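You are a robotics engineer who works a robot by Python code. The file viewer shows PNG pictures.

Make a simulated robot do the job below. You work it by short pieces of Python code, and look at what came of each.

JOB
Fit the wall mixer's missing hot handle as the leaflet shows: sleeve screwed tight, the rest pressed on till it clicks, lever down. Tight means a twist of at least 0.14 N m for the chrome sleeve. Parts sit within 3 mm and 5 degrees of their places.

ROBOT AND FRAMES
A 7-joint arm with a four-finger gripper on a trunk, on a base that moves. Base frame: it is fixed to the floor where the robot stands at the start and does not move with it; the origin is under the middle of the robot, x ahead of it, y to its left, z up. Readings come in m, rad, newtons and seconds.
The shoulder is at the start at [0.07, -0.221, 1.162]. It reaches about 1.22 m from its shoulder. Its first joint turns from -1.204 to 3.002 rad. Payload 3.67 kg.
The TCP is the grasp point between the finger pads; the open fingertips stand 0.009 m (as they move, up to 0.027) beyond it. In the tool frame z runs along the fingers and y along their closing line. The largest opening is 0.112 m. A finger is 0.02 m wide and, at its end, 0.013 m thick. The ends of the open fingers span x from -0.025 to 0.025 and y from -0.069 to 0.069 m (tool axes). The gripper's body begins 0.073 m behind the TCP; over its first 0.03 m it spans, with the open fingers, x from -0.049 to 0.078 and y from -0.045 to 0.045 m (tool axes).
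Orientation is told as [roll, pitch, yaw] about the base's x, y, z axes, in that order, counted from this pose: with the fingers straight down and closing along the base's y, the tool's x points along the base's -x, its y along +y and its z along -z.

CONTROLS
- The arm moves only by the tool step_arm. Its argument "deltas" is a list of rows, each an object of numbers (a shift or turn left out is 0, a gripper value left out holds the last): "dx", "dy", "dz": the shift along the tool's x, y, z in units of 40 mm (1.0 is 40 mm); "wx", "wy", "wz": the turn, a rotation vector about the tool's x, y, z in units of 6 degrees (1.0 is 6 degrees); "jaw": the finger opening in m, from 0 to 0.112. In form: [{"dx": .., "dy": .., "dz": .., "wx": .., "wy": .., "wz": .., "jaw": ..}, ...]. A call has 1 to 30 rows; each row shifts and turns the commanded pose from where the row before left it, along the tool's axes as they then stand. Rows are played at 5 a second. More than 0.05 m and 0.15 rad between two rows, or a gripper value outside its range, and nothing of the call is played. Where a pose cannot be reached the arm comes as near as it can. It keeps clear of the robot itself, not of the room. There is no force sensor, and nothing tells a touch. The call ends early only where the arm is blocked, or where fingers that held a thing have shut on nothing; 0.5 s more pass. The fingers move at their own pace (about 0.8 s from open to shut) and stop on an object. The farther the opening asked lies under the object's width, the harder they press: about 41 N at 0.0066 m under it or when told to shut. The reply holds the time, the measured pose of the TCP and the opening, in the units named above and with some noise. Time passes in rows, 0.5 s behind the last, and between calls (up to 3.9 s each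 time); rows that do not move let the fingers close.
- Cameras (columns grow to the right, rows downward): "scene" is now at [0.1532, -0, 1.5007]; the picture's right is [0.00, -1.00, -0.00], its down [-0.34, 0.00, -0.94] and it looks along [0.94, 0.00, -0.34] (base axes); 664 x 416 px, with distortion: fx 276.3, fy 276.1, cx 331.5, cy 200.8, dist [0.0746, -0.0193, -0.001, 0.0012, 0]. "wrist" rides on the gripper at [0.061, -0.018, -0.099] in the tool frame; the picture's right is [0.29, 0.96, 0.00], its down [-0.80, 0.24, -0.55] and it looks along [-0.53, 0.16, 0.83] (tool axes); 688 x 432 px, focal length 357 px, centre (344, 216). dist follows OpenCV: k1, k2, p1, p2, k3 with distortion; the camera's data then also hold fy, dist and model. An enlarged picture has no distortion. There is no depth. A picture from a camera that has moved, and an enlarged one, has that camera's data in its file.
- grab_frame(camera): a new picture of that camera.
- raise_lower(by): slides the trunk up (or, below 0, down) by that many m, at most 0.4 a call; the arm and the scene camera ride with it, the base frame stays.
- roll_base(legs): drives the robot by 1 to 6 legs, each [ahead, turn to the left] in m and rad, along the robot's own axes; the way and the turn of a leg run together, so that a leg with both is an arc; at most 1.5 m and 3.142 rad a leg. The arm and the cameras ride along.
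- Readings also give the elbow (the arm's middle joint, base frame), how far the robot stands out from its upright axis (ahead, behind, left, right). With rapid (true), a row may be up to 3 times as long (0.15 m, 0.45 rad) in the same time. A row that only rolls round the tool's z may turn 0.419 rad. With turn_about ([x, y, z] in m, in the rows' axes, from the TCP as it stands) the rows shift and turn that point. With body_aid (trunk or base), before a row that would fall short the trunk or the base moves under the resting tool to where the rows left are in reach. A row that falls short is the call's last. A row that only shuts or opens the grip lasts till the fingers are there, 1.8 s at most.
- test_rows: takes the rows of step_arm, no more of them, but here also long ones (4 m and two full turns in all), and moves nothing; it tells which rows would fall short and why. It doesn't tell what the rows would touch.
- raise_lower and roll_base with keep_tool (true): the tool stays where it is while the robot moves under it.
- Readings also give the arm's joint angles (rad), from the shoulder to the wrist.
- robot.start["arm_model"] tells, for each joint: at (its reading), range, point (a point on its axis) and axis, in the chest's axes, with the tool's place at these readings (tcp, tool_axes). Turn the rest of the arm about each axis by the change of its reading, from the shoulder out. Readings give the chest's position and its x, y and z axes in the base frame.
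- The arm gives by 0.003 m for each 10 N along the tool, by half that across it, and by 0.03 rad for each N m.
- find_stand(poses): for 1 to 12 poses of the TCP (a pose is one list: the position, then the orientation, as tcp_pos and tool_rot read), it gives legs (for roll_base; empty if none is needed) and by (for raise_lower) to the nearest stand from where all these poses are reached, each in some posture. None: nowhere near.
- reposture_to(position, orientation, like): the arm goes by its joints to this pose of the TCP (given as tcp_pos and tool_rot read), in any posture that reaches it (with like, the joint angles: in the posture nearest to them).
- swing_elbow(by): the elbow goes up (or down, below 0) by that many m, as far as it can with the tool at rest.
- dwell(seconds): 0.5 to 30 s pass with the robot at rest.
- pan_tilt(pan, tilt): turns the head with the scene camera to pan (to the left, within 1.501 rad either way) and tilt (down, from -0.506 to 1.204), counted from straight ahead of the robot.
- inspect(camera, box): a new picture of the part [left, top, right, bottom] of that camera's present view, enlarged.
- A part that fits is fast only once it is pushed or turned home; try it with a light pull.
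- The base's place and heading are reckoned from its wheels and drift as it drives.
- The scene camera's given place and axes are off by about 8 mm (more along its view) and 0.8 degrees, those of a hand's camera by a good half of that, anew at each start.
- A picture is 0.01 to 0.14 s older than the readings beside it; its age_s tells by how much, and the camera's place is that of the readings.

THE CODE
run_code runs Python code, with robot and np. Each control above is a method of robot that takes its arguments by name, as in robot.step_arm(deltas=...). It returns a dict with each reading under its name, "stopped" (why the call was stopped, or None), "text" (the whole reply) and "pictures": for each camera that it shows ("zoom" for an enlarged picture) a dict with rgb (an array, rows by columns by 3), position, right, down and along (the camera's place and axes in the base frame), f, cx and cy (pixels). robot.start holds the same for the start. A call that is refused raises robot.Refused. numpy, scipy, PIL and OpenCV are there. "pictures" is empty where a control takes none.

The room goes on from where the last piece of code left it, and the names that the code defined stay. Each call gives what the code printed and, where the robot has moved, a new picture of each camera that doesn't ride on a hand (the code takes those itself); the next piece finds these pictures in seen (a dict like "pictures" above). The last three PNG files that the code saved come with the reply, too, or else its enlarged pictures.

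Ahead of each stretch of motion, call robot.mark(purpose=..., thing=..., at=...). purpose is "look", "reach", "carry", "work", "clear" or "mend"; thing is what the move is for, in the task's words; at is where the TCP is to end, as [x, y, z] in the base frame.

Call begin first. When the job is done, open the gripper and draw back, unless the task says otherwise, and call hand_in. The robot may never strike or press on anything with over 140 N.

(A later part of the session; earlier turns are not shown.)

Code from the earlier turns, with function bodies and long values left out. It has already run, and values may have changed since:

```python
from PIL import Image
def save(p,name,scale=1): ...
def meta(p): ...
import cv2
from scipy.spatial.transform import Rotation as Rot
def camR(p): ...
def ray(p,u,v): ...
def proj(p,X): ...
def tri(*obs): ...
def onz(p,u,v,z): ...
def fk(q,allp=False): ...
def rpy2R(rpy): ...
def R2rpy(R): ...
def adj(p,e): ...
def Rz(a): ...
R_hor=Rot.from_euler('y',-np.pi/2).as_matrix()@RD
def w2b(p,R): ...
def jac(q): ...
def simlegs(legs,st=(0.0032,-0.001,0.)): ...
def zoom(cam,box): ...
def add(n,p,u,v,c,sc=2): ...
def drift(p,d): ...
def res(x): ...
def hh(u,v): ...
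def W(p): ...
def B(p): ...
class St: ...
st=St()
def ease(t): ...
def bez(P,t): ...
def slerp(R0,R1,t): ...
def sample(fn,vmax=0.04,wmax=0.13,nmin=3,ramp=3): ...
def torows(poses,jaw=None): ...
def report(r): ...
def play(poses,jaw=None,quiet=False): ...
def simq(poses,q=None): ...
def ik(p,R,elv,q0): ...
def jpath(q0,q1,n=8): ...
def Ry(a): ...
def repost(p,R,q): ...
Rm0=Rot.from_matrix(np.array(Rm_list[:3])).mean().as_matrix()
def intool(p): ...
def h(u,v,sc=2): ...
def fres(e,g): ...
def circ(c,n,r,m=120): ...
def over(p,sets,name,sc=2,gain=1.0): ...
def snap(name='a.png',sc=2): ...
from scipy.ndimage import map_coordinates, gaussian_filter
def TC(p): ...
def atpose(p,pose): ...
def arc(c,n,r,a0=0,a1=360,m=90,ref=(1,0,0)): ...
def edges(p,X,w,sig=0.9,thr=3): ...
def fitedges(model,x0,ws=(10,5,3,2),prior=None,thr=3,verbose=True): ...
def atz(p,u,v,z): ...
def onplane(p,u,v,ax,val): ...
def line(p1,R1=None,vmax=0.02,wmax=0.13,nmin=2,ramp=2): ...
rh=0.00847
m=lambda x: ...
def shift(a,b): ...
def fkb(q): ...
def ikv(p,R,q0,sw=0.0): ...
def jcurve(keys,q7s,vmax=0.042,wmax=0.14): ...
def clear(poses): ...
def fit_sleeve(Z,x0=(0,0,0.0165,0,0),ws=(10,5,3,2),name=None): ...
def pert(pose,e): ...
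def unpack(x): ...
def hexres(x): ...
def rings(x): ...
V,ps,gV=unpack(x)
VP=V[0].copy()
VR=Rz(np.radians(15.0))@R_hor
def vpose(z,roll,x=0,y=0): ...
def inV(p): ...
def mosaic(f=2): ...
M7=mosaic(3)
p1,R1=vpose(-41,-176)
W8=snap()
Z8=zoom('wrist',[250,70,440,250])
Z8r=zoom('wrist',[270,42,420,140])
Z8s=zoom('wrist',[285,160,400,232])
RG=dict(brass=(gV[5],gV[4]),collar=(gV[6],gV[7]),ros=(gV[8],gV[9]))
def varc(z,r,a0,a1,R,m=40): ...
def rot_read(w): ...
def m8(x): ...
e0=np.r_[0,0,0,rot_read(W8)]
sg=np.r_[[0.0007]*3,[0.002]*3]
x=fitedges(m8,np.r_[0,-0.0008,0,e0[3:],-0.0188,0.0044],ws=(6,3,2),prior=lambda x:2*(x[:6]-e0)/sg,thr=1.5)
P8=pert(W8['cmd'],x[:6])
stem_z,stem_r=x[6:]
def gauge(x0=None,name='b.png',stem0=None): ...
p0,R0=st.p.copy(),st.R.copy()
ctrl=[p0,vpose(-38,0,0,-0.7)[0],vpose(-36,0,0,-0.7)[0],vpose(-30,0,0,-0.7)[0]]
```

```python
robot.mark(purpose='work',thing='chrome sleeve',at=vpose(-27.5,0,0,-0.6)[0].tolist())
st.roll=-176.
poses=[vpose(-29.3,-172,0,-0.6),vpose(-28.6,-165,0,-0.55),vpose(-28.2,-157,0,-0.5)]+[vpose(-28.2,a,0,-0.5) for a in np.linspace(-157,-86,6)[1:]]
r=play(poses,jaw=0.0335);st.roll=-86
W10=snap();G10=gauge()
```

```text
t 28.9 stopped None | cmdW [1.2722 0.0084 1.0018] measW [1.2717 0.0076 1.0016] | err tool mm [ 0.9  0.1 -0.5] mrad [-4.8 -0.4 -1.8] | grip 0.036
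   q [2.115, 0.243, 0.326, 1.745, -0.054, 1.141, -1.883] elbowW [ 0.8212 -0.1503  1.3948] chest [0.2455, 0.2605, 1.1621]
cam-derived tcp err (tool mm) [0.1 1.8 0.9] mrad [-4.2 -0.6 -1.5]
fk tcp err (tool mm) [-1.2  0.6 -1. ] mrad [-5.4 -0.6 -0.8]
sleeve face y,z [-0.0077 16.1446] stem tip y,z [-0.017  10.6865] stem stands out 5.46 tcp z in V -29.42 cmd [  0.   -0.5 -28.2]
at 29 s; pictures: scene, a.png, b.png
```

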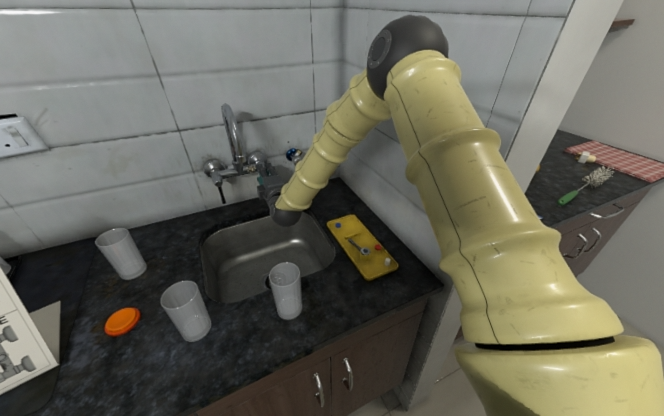

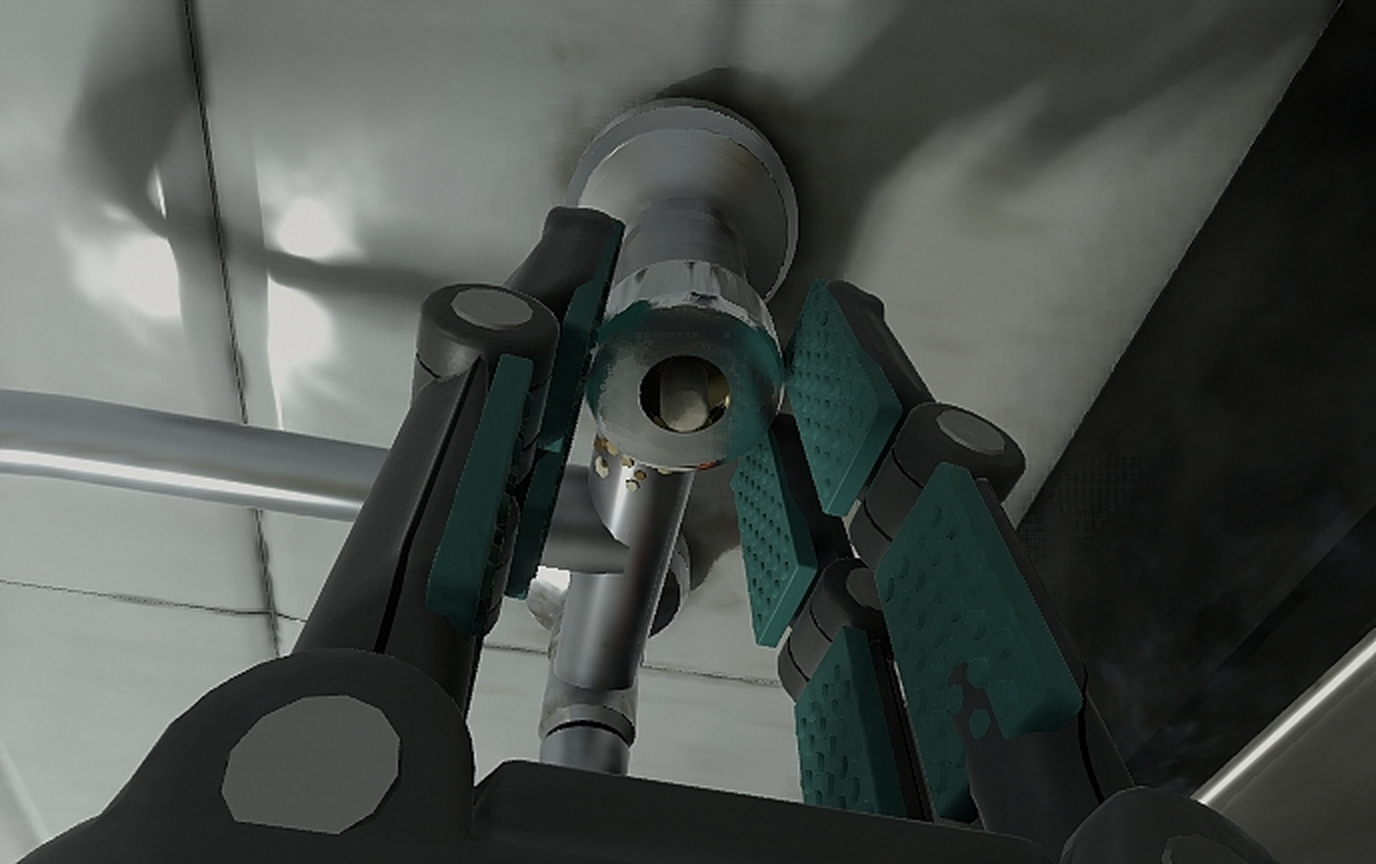

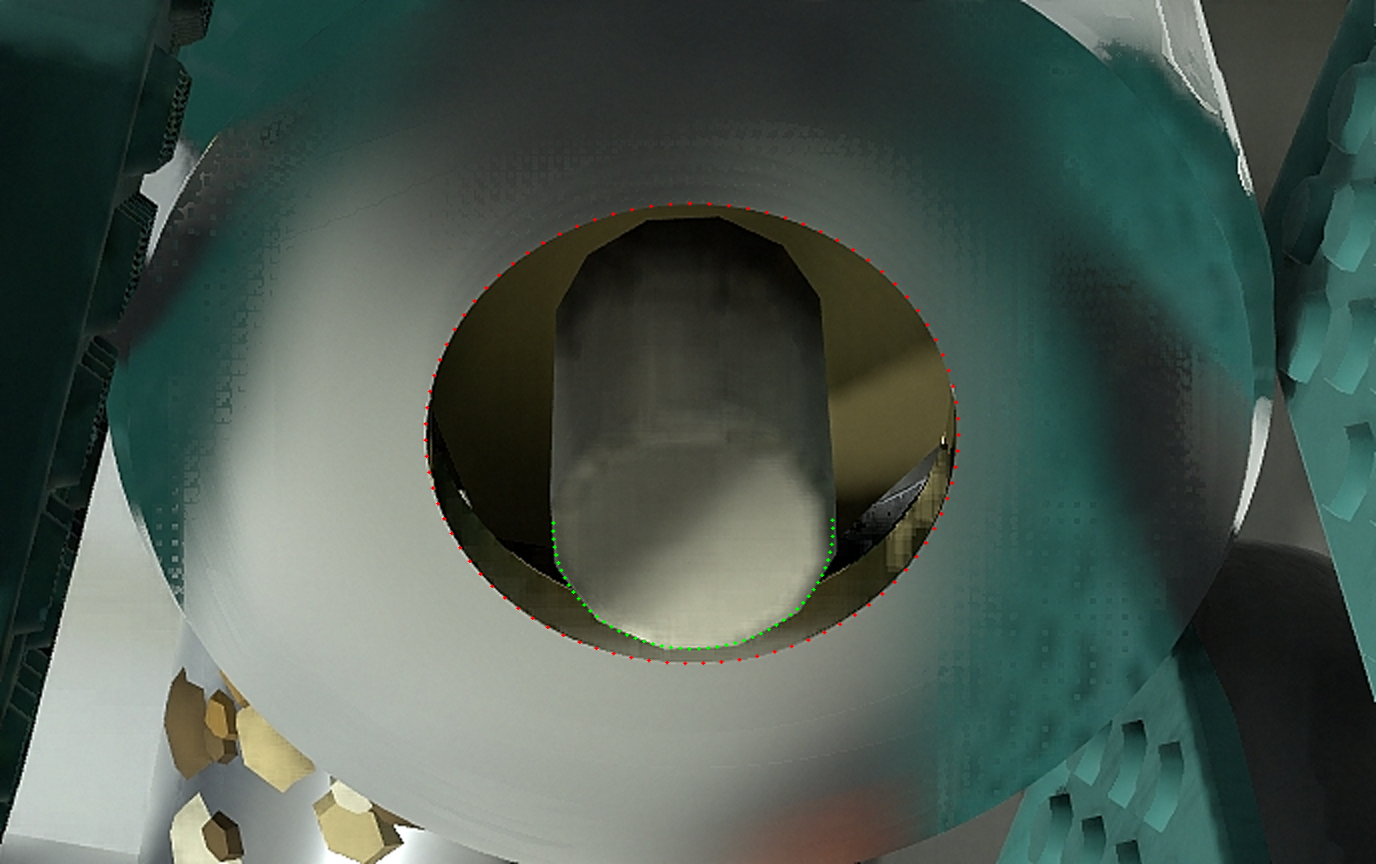

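```python
def interp(a,b,n=30): return [((1-t)*a[0]+t*b[0],slerp(a[1],b[1],t)) for t in np.linspace(0,1,n)]
for a,b in zip(st.log[:-1],st.log[1:]):
    o=simq(interp(a,b),a[2]['joint angles'])[-1];print('minnorm',o[0].round(3),o[1].round(3));print('actual ',np.array(b[2]['joint angles']),W(b[2]['elbow']).round(3))
ps_=[vpose(-28.2,a) for a in np.arange(-86,200,3)]
for a,o in list(zip(np.arange(-86,200,3),simq(ps_)))[::6]:print(a,o[0].round(2),o[1].round(3))
```

```text
minnorm [ 2.343  0.183 -0.203  1.696  0.034 -0.632 -0.102] [ 0.759 -0.138  1.492]
actual  [ 2.346  0.183 -0.201  1.698  0.031 -0.628 -0.098] [ 0.758 -0.139  1.493]
minnorm [ 2.304  0.192 -0.194  1.695  0.032 -0.593 -0.101] [ 0.771 -0.142  1.476]
actual  [ 2.306  0.185 -0.197  1.696  0.031 -0.593 -0.098] [ 0.772 -0.138  1.477]
minnorm [ 1.95  -0.792 -0.722  1.917  0.273  1.116 -0.528] [0.74  0.317 1.278]
actual  [ 2.224 -0.215 -0.07   1.916  0.117  1.246 -1.248] [0.795 0.071 1.444]
minnorm [ 2.029 -0.697 -0.586  1.886  0.25   1.128 -2.226] [0.756 0.282 1.317]
actual  [ 2.204 -0.276 -0.131  1.887  0.133  1.225 -2.744] [0.798 0.101 1.43 ]
minnorm [ 2.163 -0.295 -0.178  1.776  0.128  1.146 -2.811] [0.806 0.108 1.411]
actual  [ 2.162 -0.3   -0.178  1.775  0.136  1.145 -2.813] [0.807 0.109 1.411]
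minnorm [ 2.152 -0.291 -0.184  1.747  0.126  1.127 -2.811] [0.809 0.106 1.407]
actual  [ 2.152 -0.295 -0.185  1.745  0.129  1.127 -2.81 ] [0.809 0.106 1.405]
minnorm [ 2.113  0.245  0.327  1.742 -0.058  1.145 -1.882] [ 0.821 -0.152  1.394]
actual  [ 2.115  0.243  0.326  1.745 -0.054  1.141 -1.883] [ 0.821 -0.15   1.395]
-86 [ 2.11  0.24  0.33  1.74 -0.06  1.14 -1.88] [ 0.821 -0.151  1.394]
-68 [ 2.07  0.34  0.43  1.74 -0.09  1.14 -1.69] [ 0.818 -0.195  1.372]
-50 [ 2.02  0.43  0.54  1.74 -0.12  1.13 -1.49] [ 0.814 -0.234  1.344]
-32 [ 1.97  0.5   0.65  1.74 -0.15  1.11 -1.29] [ 0.808 -0.267  1.315]
-14 [ 1.9   0.57  0.76  1.74 -0.18  1.1  -1.07] [ 0.803 -0.294  1.284]
4 [ 1.83  0.62  0.87  1.74 -0.2   1.08 -0.85] [ 0.797 -0.316  1.253]
22 [ 1.76  0.66  0.98  1.74 -0.22  1.06 -0.63] [ 0.79  -0.333  1.223]
40 [ 1.69  0.7   1.09  1.74 -0.23  1.05 -0.39] [ 0.784 -0.345  1.194]
58 [ 1.61  0.72  1.2   1.74 -0.25  1.03 -0.15] [ 0.778 -0.355  1.165]
76 [ 1.54  0.74  1.3   1.74 -0.26  1.02  0.09] [ 0.772 -0.362  1.138]
94 [ 1.46  0.75  1.41  1.74 -0.27  1.    0.33] [ 0.766 -0.366  1.111]
112 [ 1.38  0.76  1.51  1.74 -0.28  0.99  0.58] [ 0.76  -0.368  1.085]
130 [ 1.31  0.76  1.62  1.74 -0.28  0.97  0.82] [ 0.754 -0.368  1.059]
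148 [ 1.23  0.76  1.72  1.74 -0.29  0.95  1.07] [ 0.747 -0.366  1.032]
166 [ 1.15  0.74  1.83  1.74 -0.29  0.93  1.31] [ 0.741 -0.362  1.005]
184 [ 1.07  0.73  1.93  1.74 -0.3   0.91  1.54] [ 0.734 -0.355  0.978]
at 29 s; pictures: none, as the robot has not moved
```

```python
def rollseq(a0,a1,step):
    n=2
    while True:
        wv=np.array([min(1,(i+.9)/2,(n-i-.1)/2) for i in range(n)])
        if wv.sum()*step>=abs(a1-a0):break
        n+=1
    return list(a0+(a1-a0)*np.cumsum(wv)/wv.sum())
def stroke(z0,z1,first=None,a_back=-178,a_end=-58,grip=0.0335,y=-0.4,y0=None):
    y0=y if y0 is None else y0
    P=[];J=[];a=st.roll
    if first is not None:
        for b in rollseq(a,first,18):P.append(vpose(z0,b,0,y0));J.append(None)
        a=first;P.append(P[-1]);J.append(None)
    P.append(vpose(z0,a,0,y0));J.append(0.047)
    for b in rollseq(a,a_back,22):P.append(vpose(z0,b,0,y0));J.append(None)
    P.append(vpose(z1,a_back,0,y));J.append(None)
    P.append(P[-1]);J.append(grip)
    for b in rollseq(a_back,a_end,18):P.append(vpose(z1,b,0,y));J.append(None)
    r=play(P,J);st.roll=a_end;return r
r=stroke(-28.2,-28.0,first=-58,y0=-0.5)
W11=snap();G11=gauge();Zs=zoom('scene',[215,140,325,209]);save(Zs,'c.png',2)
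```

```text
t 34.4 stopped None | cmdW [1.2724 0.0085 1.0018] measW [1.2743 0.0086 1.0013] | err tool mm [0.3 0.4 1.9] mrad [-2.  -0.3  4.5] | grip 0.0366
   q [2.046, 0.389, 0.496, 1.74, -0.108, 1.127, -1.578] elbowW [ 0.8171 -0.2197  1.3538] chest [0.246, 0.2603, 1.1626]
cam-derived tcp err (tool mm) [ 0.2 -1.2  1.2] mrad [-2.3  0.7  6.8]
fk tcp err (tool mm) [-1.3  0.3  1. ] mrad [-2.4  0.3  5.3]
sleeve face y,z [-0.0029 14.2339] stem tip y,z [-0.0645  8.3508] stem stands out 5.88 tcp z in V -27.09 cmd [  0.   -0.4 -28. ]
at 34 s; pictures: scene, a.png, b.png, c.png
```

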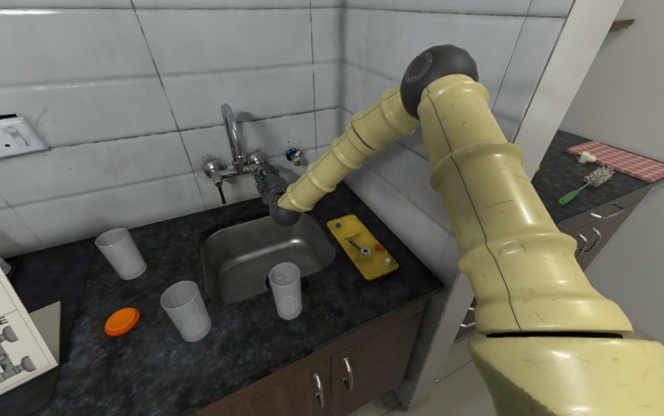

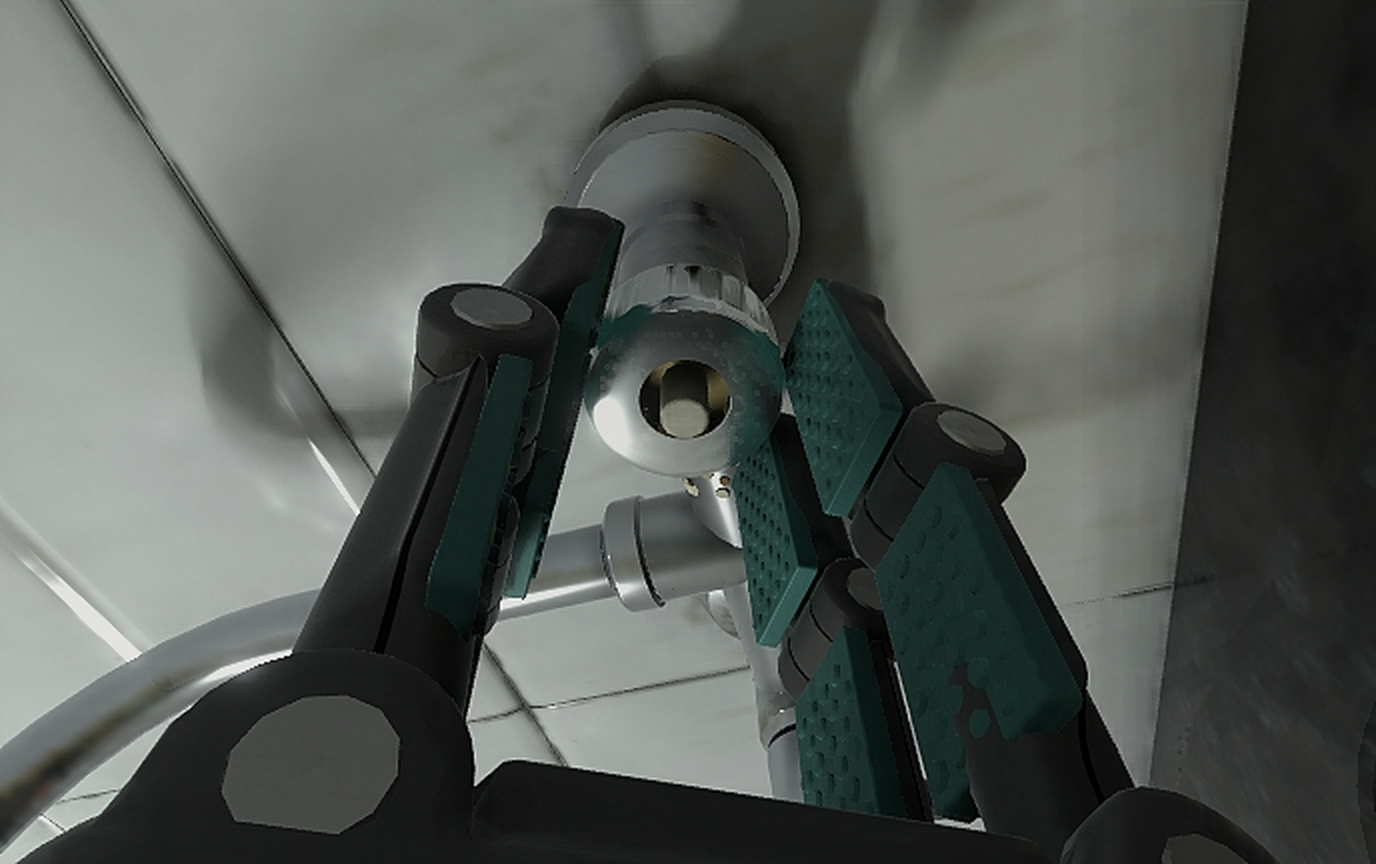

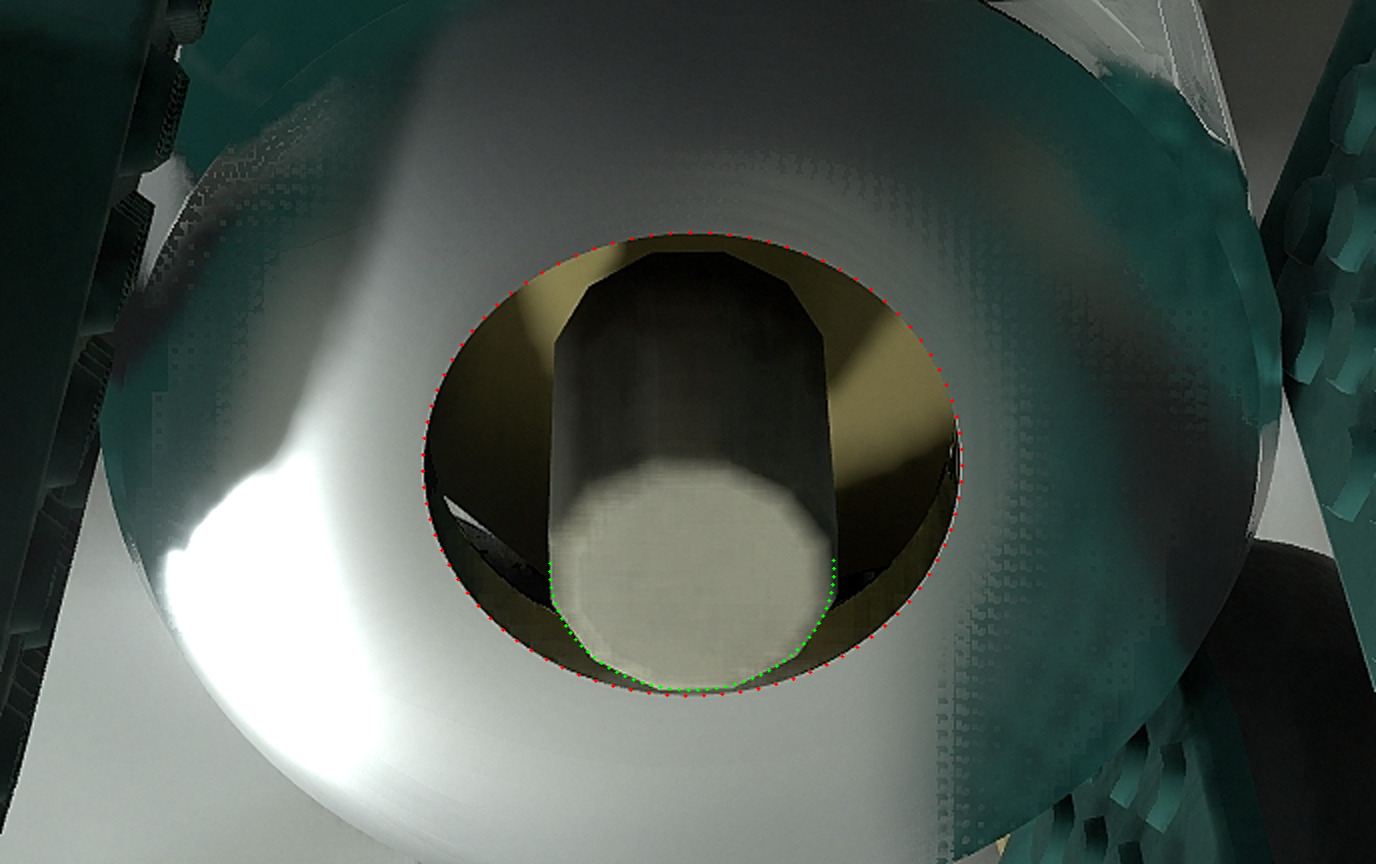

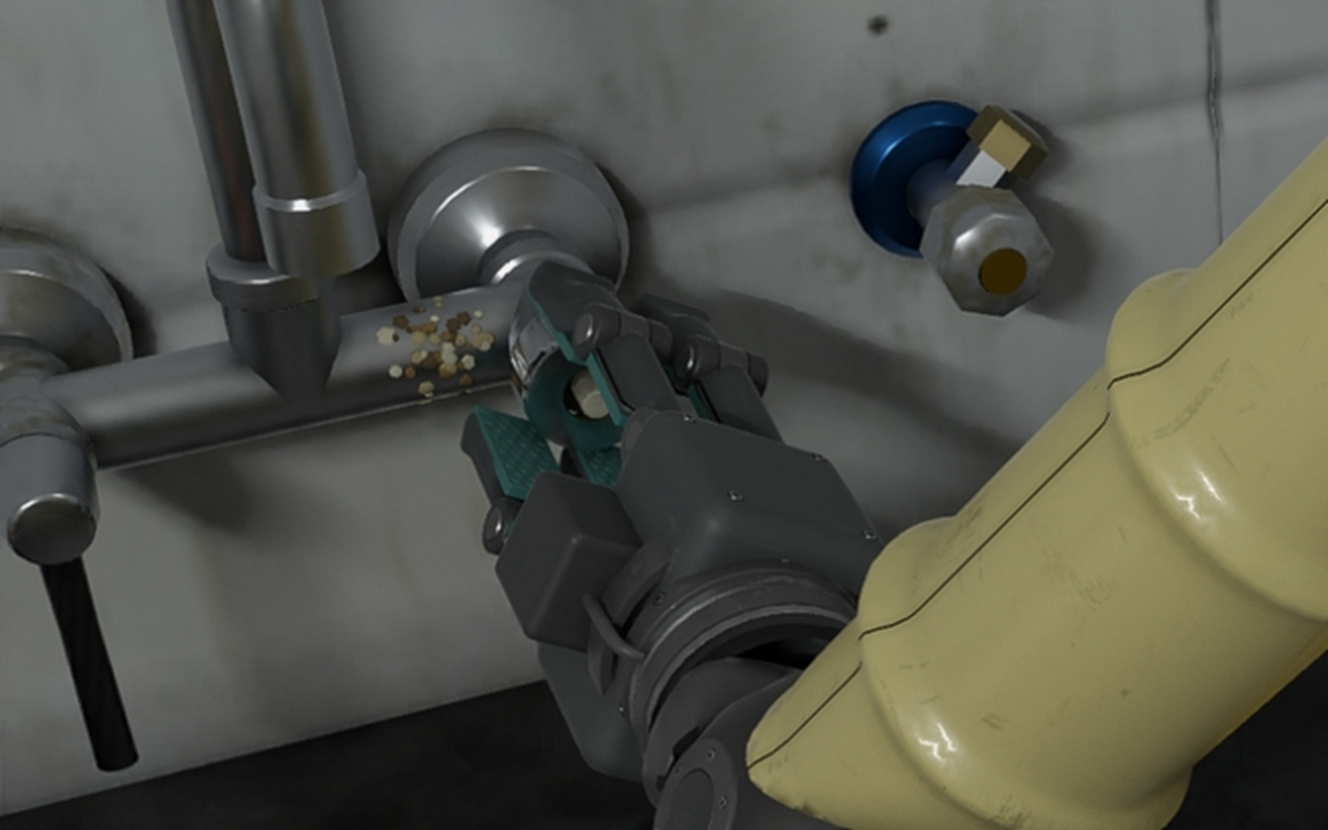

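```python
r=stroke(-28.0,-27.8)
W12=snap(None);G12=gauge(x0=[0,0.0142])
```

```text
t 39.1 stopped None | cmdW [1.2726 0.0085 1.0018] measW [1.2726 0.0088 1.0005] | err tool mm [ 0.5  1.2 -0. ] mrad [-6.  -0.4  4.5] | grip 0.0366
   q [2.046, 0.393, 0.499, 1.742, -0.11, 1.124, -1.583] elbowW [ 0.8165 -0.2183  1.3554] chest [0.247, 0.26, 1.1617]
cam-derived tcp err (tool mm) [-0.3  0.5  0.5] mrad [-5.  -0.5  2.5]
fk tcp err (tool mm) [-0.6  0.6  1.2] mrad [-5.1 -0.5  4.1]
sleeve face y,z [ 0.0073 15.3829] stem tip y,z [0.029  9.1536] stem stands out 6.23 tcp z in V -27.89 cmd [  0.   -0.4 -27.8]
at 39 s; pictures: scene, b.png
```

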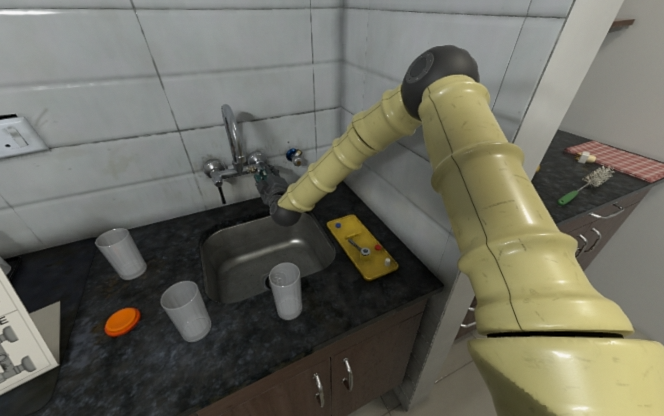

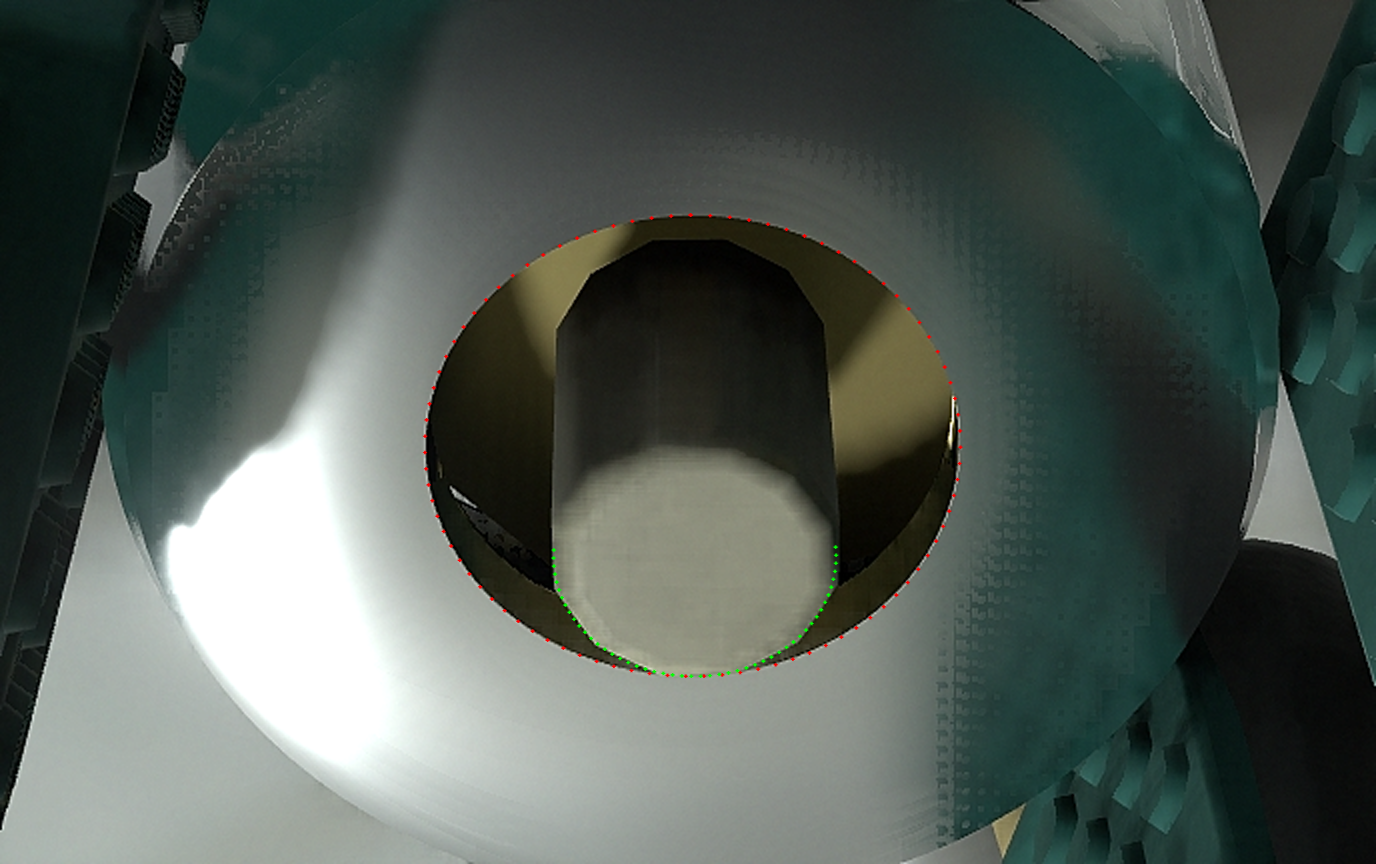

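```python
r=stroke(-27.8,-27.5)
W13=snap(None);G13=gauge(x0=[0,0.015],stem0=None)
```

```text
t 44.0 stopped None | cmdW [1.2729 0.0085 1.0018] measW [1.2745 0.0098 1.0025] | err tool mm [-1.4  0.   1.6] mrad [0.6 2.2 5.5] | grip 0.0361
   q [2.042, 0.396, 0.506, 1.74, -0.11, 1.127, -1.588] elbowW [ 0.8157 -0.2216  1.3531] chest [0.2471, 0.2597, 1.1616]
cam-derived tcp err (tool mm) [-0.5  0.5  1.5] mrad [-1.5  0.9  7.8]
fk tcp err (tool mm) [-0.8  0.5  1.6] mrad [-1.3  0.   6.4]
sleeve face y,z [-0.0775 14.7328] stem tip y,z [-0.1209  8.1752] stem stands out 6.56 tcp z in V -26.91 cmd [  0.   -0.4 -27.5]
at 44 s; pictures: scene, b.png
```

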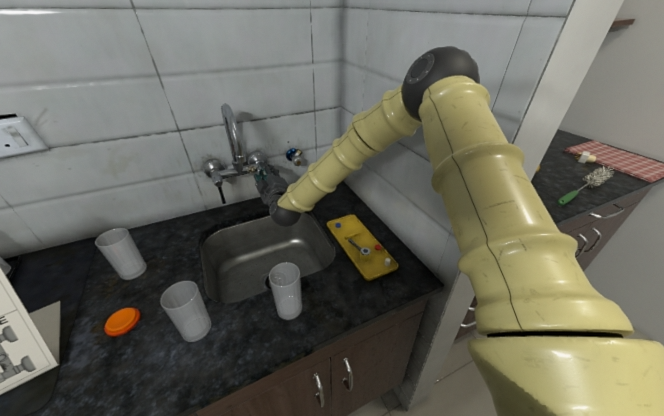

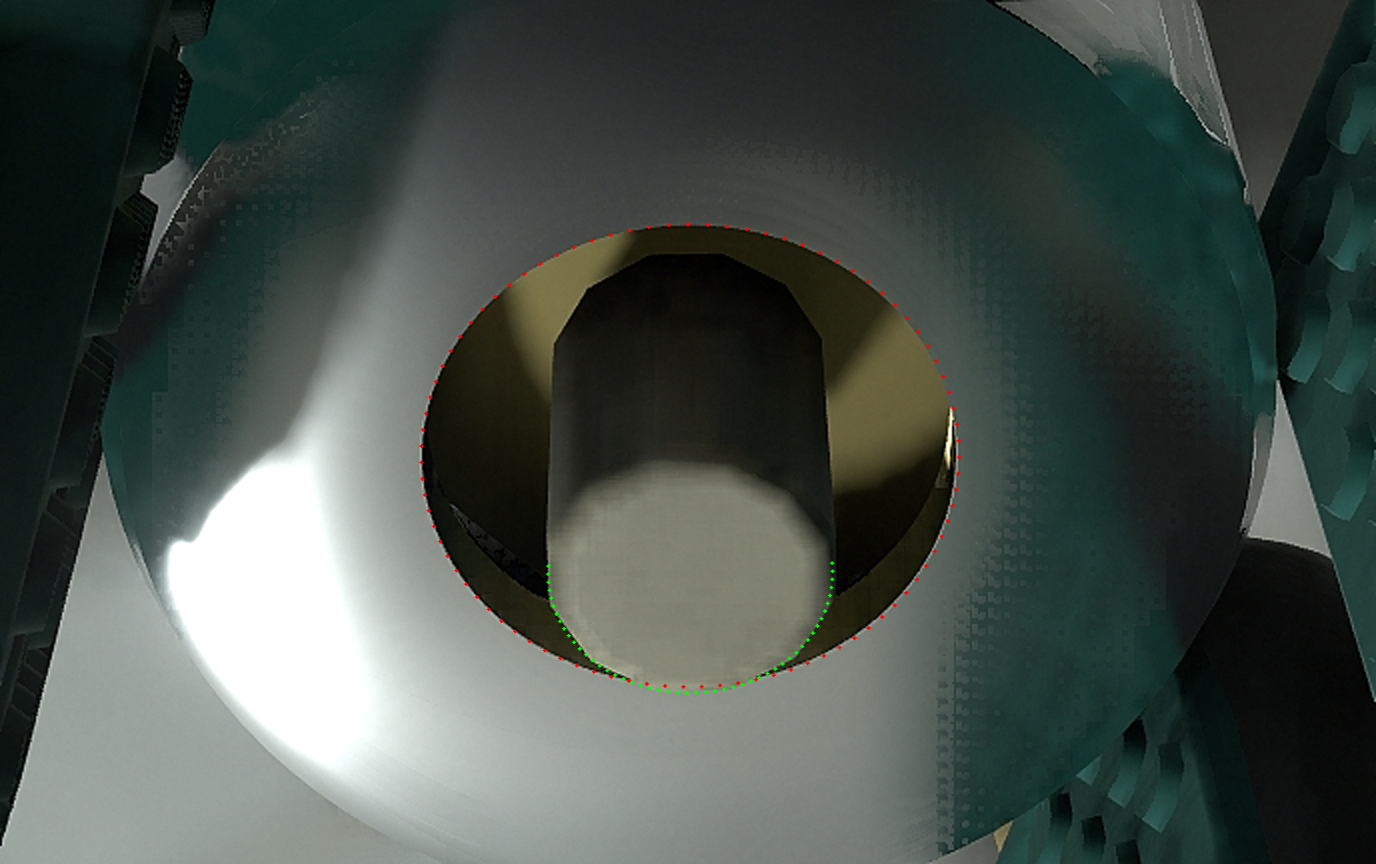

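```python
def gauge2(Z=None,x0=(0,0.015),name=None):
    Z=zoom('wrist',[283,160,401,234]) if Z is None else Z;T=TC(Z);ref=[0.958,-0.287,0]
    m=lambda x:[(T,arc([0,x[0],x[1]],[0,0,1],rh,-140,140,90,ref))]
    xs=fitedges(m,x0,ws=(12,7,3,2),thr=1.0,verbose=False)
    m2=lambda x:[(T,arc([0,xs[0],x[0]],[0,0,1],stem_r,-55,55,50,ref))]
    g=gaussian_filter(np.asarray(Z['rgb'],float).mean(2),1.2);G=np.hypot(*np.gradient(g))
    best=max((np.sqrt(map_coordinates(G,proj(T,m2([z])[0][1]).T[::-1],order=1)).mean(),z) for z in xs[1]+np.arange(0.003,0.0078,0.0001))
    xt=fitedges(m2,[best[1]],ws=(2,2),thr=0.7,verbose=False)
    print('sleeve y,z',xs*1000,'hex face below sleeve face',round((xt[0]-xs[1])*1000,3))
    if name: over(T,[m(xs)[0][1],m2(xt)[0][1]],name,gain=1.5)
    return Z,xs,xt
for G in (G11,G12,G13): gauge2(G[0])
r=stroke(-27.5,-27.2)
W14=snap(None);G14=gauge2(name='b.png')
```

```text
sleeve y,z [ 0.0084 14.1906] hex face below sleeve face 6.774
sleeve y,z [ 0.0127 15.3717] hex face below sleeve face 6.443
sleeve y,z [-0.0821 14.6901] hex face below sleeve face 6.085
t 48.8 stopped None | cmdW [1.2732 0.0085 1.0018] measW [1.275  0.0098 1.0025] | err tool mm [-1.4  0.1  1.8] mrad [2.6 2.2 5.5] | grip 0.0364
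   q [2.04, 0.394, 0.504, 1.737, -0.11, 1.127, -1.587] elbowW [ 0.8157 -0.2216  1.3531] chest [0.2468, 0.2598, 1.1619]
cam-derived tcp err (tool mm) [-0.5  0.5  1.7] mrad [-0.4  0.8  8. ]
fk tcp err (tool mm) [0.1 1.2 1.8] mrad [-1.   0.9  4.3]
sleeve y,z [-0.042  14.6858] hex face below sleeve face 5.753
at 49 s; pictures: scene, b.png
```

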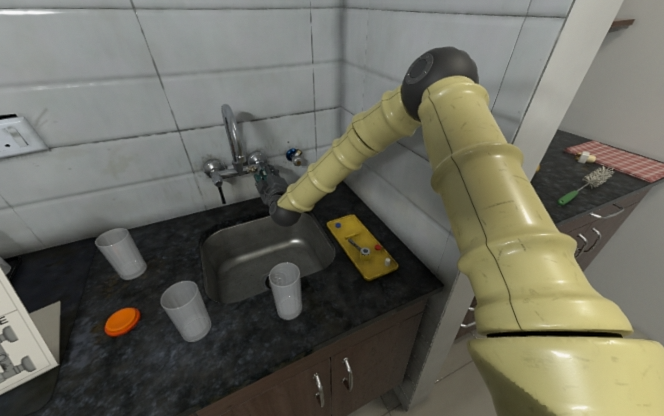

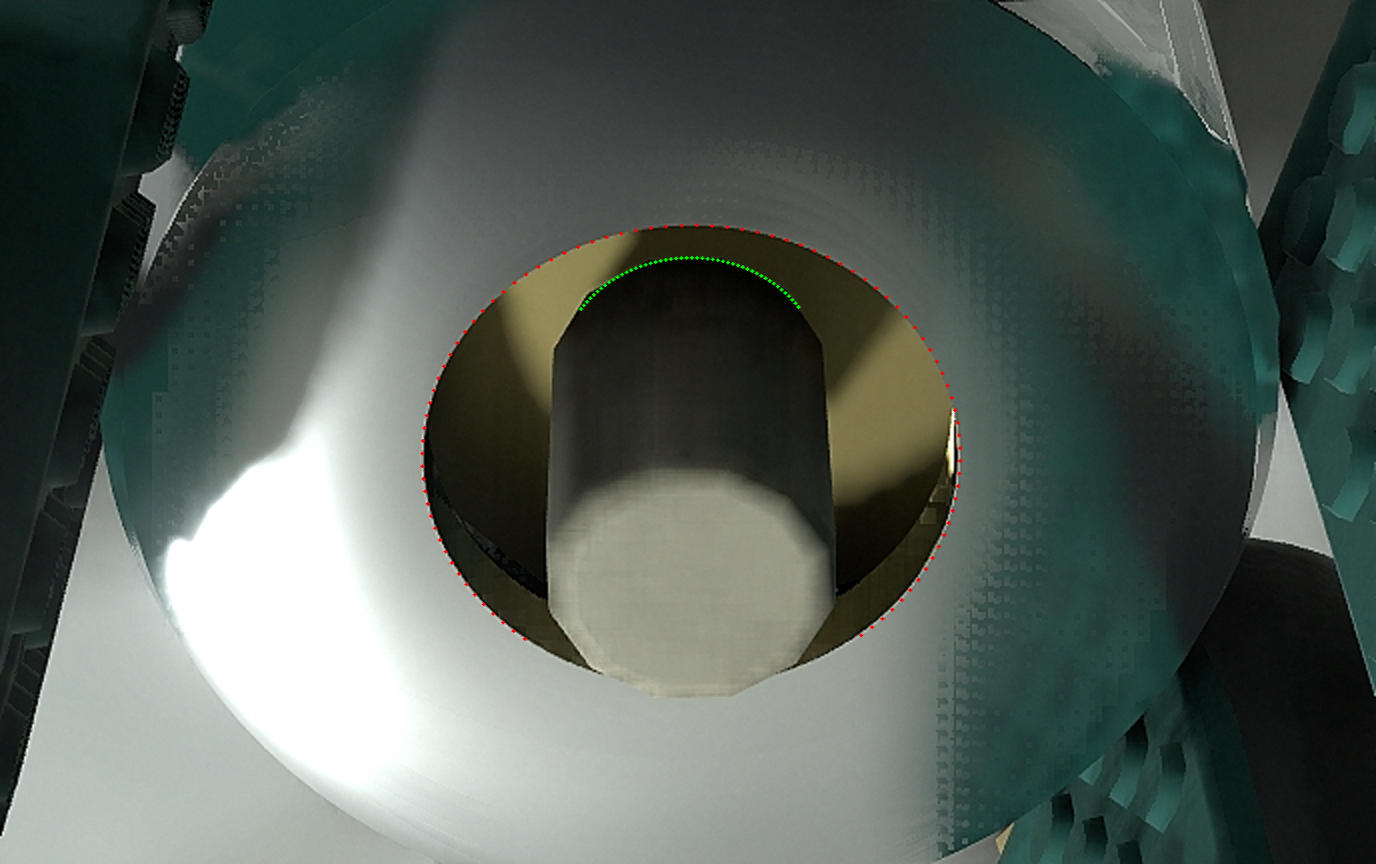

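```python
r=stroke(-27.2,-26.9)
W15=snap(None);G15=gauge2(name='b.png')
```

```text
t 53.5 stopped None | cmdW [1.2735 0.0086 1.0018] measW [1.2756 0.009  1.0011] | err tool mm [0.1 0.8 2.1] mrad [-0.4  2.2  1.5] | grip 0.0364
   q [2.042, 0.394, 0.504, 1.738, -0.108, 1.126, -1.592] elbowW [ 0.8157 -0.2216  1.3531] chest [0.2467, 0.2592, 1.161]
cam-derived tcp err (tool mm) [ 1.1 -0.4  1.5] mrad [-1.4  2.4  1.4]
fk tcp err (tool mm) [0.5 0.8 1.1] mrad [-1.4  1.6 -0.2]
sleeve y,z [-0.0281 14.9576] hex face below sleeve face 5.435
at 54 s; pictures: scene, b.png
```

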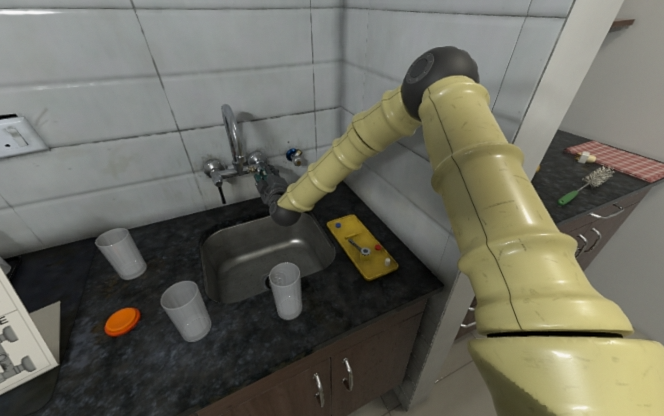

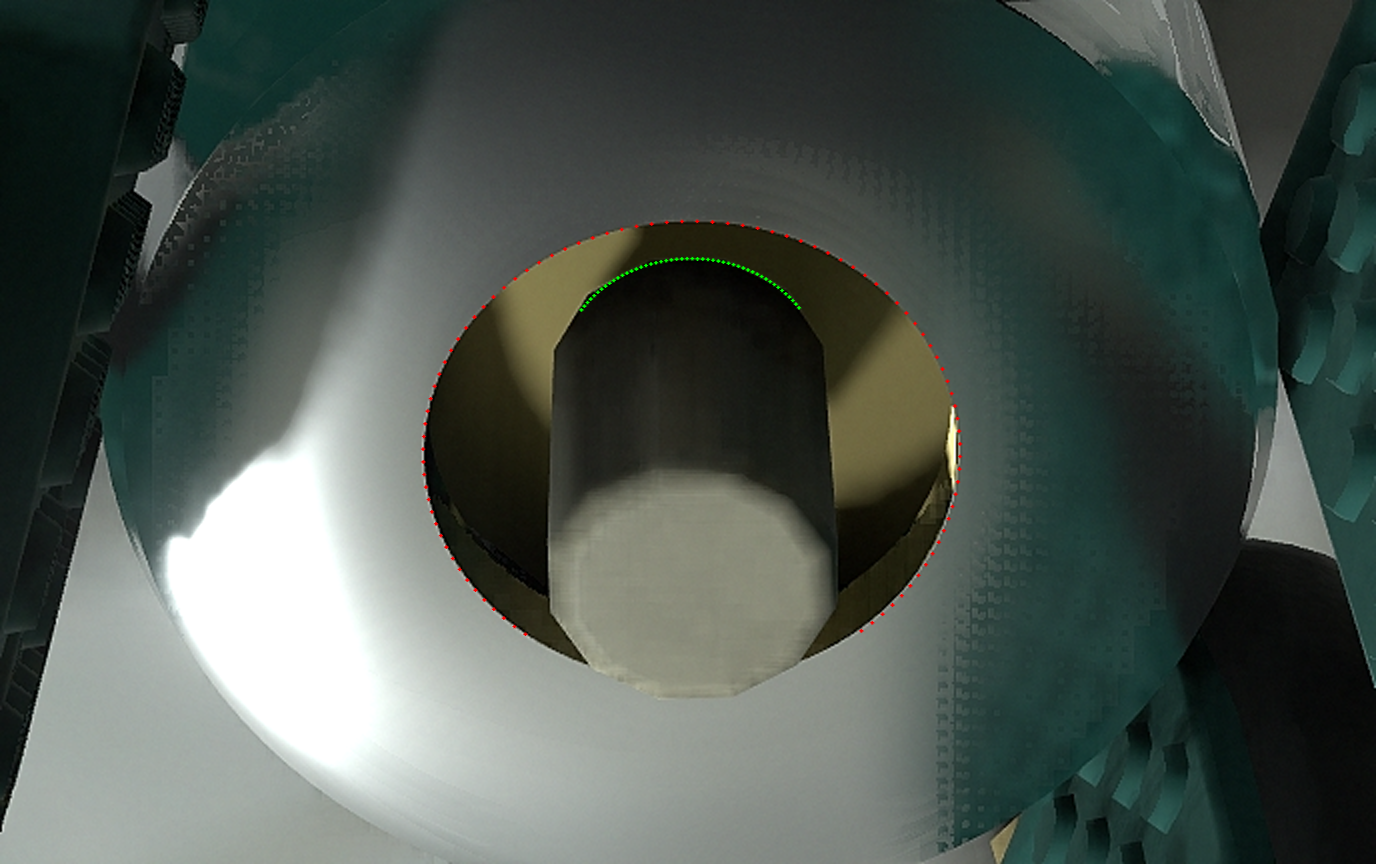

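```python
F15=zoom('wrist',[283,112,401,186])
r=stroke(-26.9,-26.9,a_back=-118)
W16=snap(None);G16=gauge2(name='b.png');F16=zoom('wrist',[283,112,401,186]);save(F16,'c.png',2)
```

```text
t 57.1 stopped None | cmdW [1.2735 0.0086 1.0018] measW [1.2744 0.0092 1.0007] | err tool mm [0.1 1.3 0.9] mrad [-1.  -0.3 -0.5] | grip 0.0359
   q [2.046, 0.393, 0.499, 1.74, -0.112, 1.126, -1.587] elbowW [ 0.8166 -0.2206  1.3548] chest [0.2462, 0.2595, 1.1607]
cam-derived tcp err (tool mm) [ 0.5 -0.3  1.1] mrad [-3.  -1.3 -0.3]
fk tcp err (tool mm) [ 0.1 -0.3  0.1] mrad [-0.8 -2.  -1. ]
sleeve y,z [-0.0195 15.9834] hex face below sleeve face 5.311
at 57 s; pictures: scene, b.png, c.png
```

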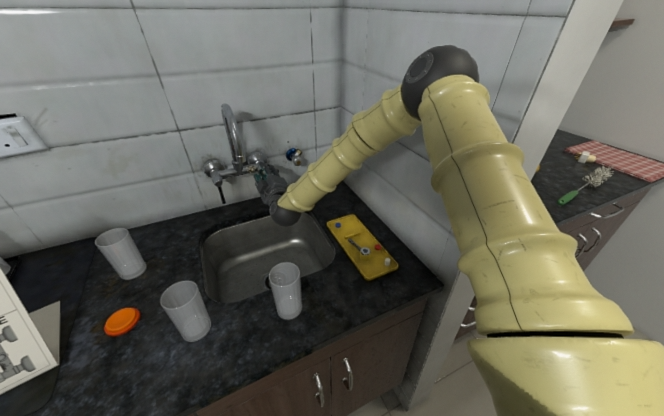

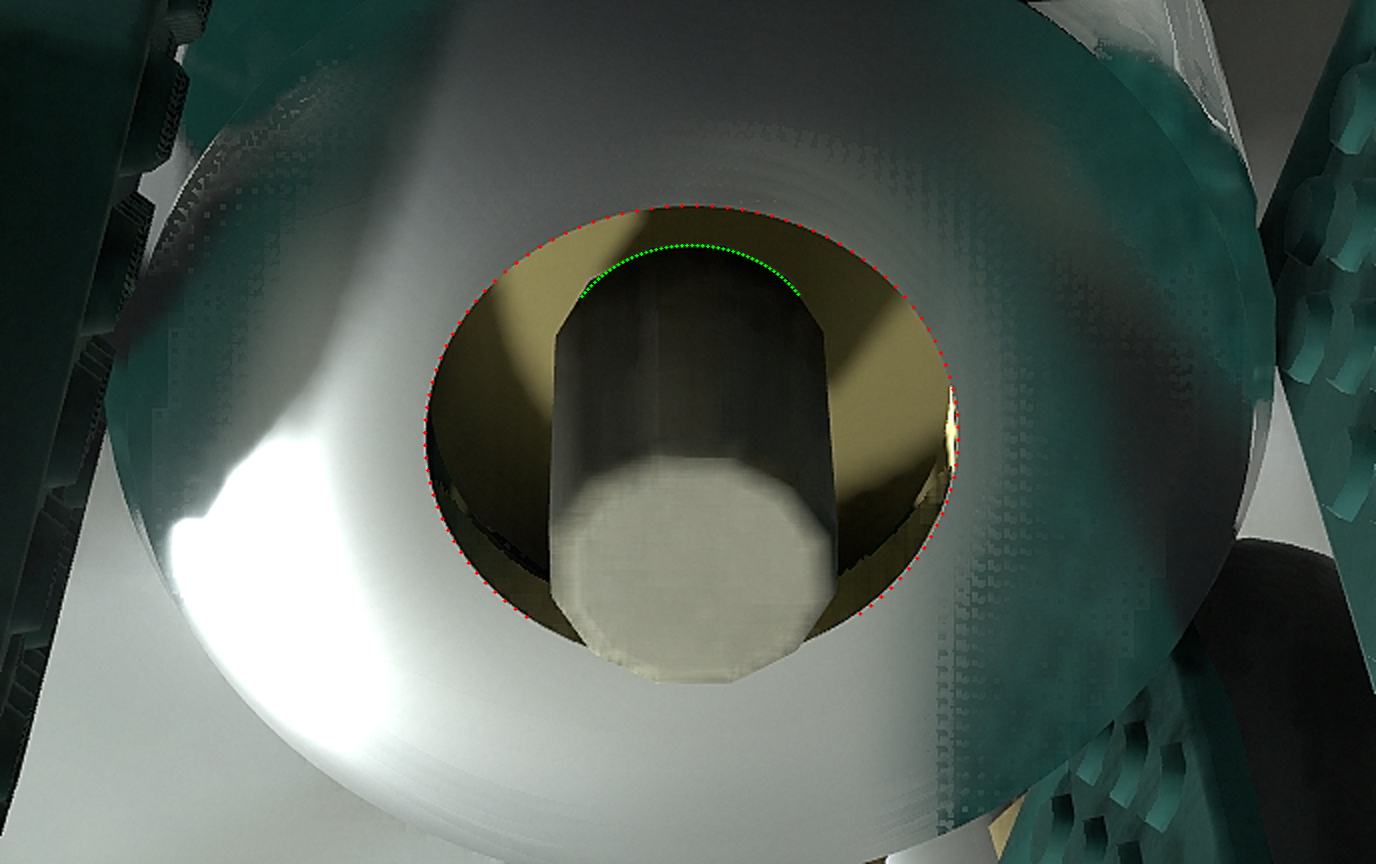

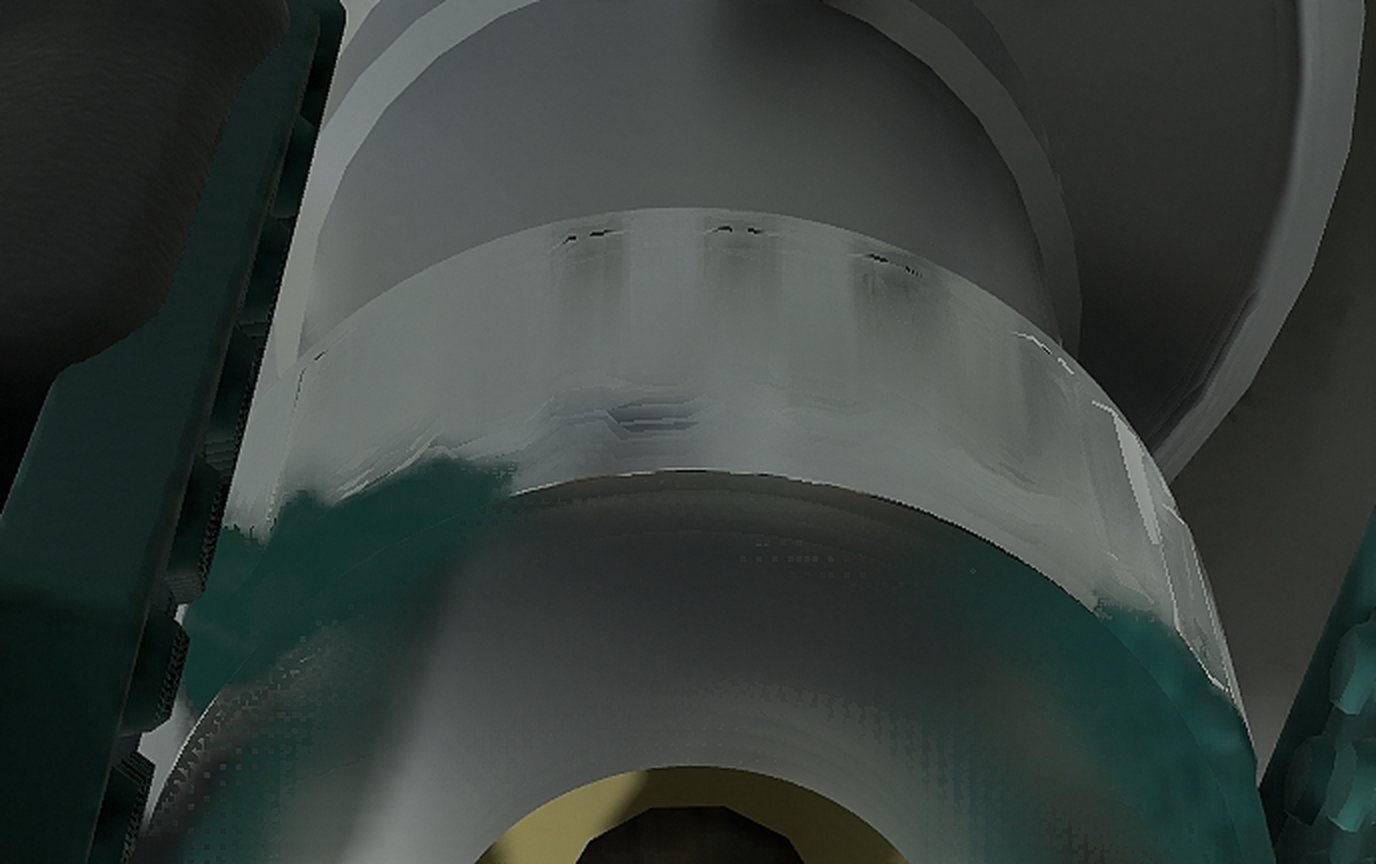

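```python
for i in range(3): gauge2(zoom('wrist',[283+i*.7,160+i*.3,401+i*.7,234+i*.3]),x0=(0,0.016))
def stack(ps_,name,crop=None,gain=1.4,sc=2):
    ims=[np.clip(np.asarray(p['rgb'])*gain,0,255).astype(np.uint8) for p in ps_]
    if crop: ims=[i[crop[1]:crop[3],crop[0]:crop[2]] for i in ims]
    Image.fromarray(cv2.resize(np.vstack(ims),None,fx=sc,fy=sc,interpolation=cv2.INTER_CUBIC)).save(name)
stack([F15,F16],'a.png',(0,80,688,300))
# roll from the background, relative to an earlier free stroke
def relpose(wa,wb):
    ga,gb=[cv2.createCLAHE(3,(6,6)).apply(cv2.cvtColor(np.asarray(w['rgb']),cv2.COLOR_RGB2GRAY)) for w in (wa,wb)]
    mask=np.zeros_like(ga);mask[5:420,5:140]=1;mask[5:290,5:195]=1;mask[5:190,450:610]=1;mask[5:380,570:610]=1;mask[320:375,245:360]=1
    cc,Hm=cv2.findTransformECC(ga,gb,np.eye(2,3,dtype=np.float32),cv2.MOTION_EUCLIDEAN,(3,100,1e-7),mask,3)
    return round(cc,3),round(float(np.arctan2(Hm[1,0],Hm[0,0])*1000),2)
for w in (W11,W12,W13,W15,W16):print(relpose(W14,w))
```

```text
sleeve y,z [-0.0194 15.9829] hex face below sleeve face 5.313
sleeve y,z [-0.0182 15.9751] hex face below sleeve face 5.305
sleeve y,z [-0.0164 15.9773] hex face below sleeve face 5.324
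(0.997, -1.44)
(0.992, -2.57)
(0.998, -0.8)
(0.995, 0.07)
(0.987, 0.83)
at 57 s; pictures: a.png
```

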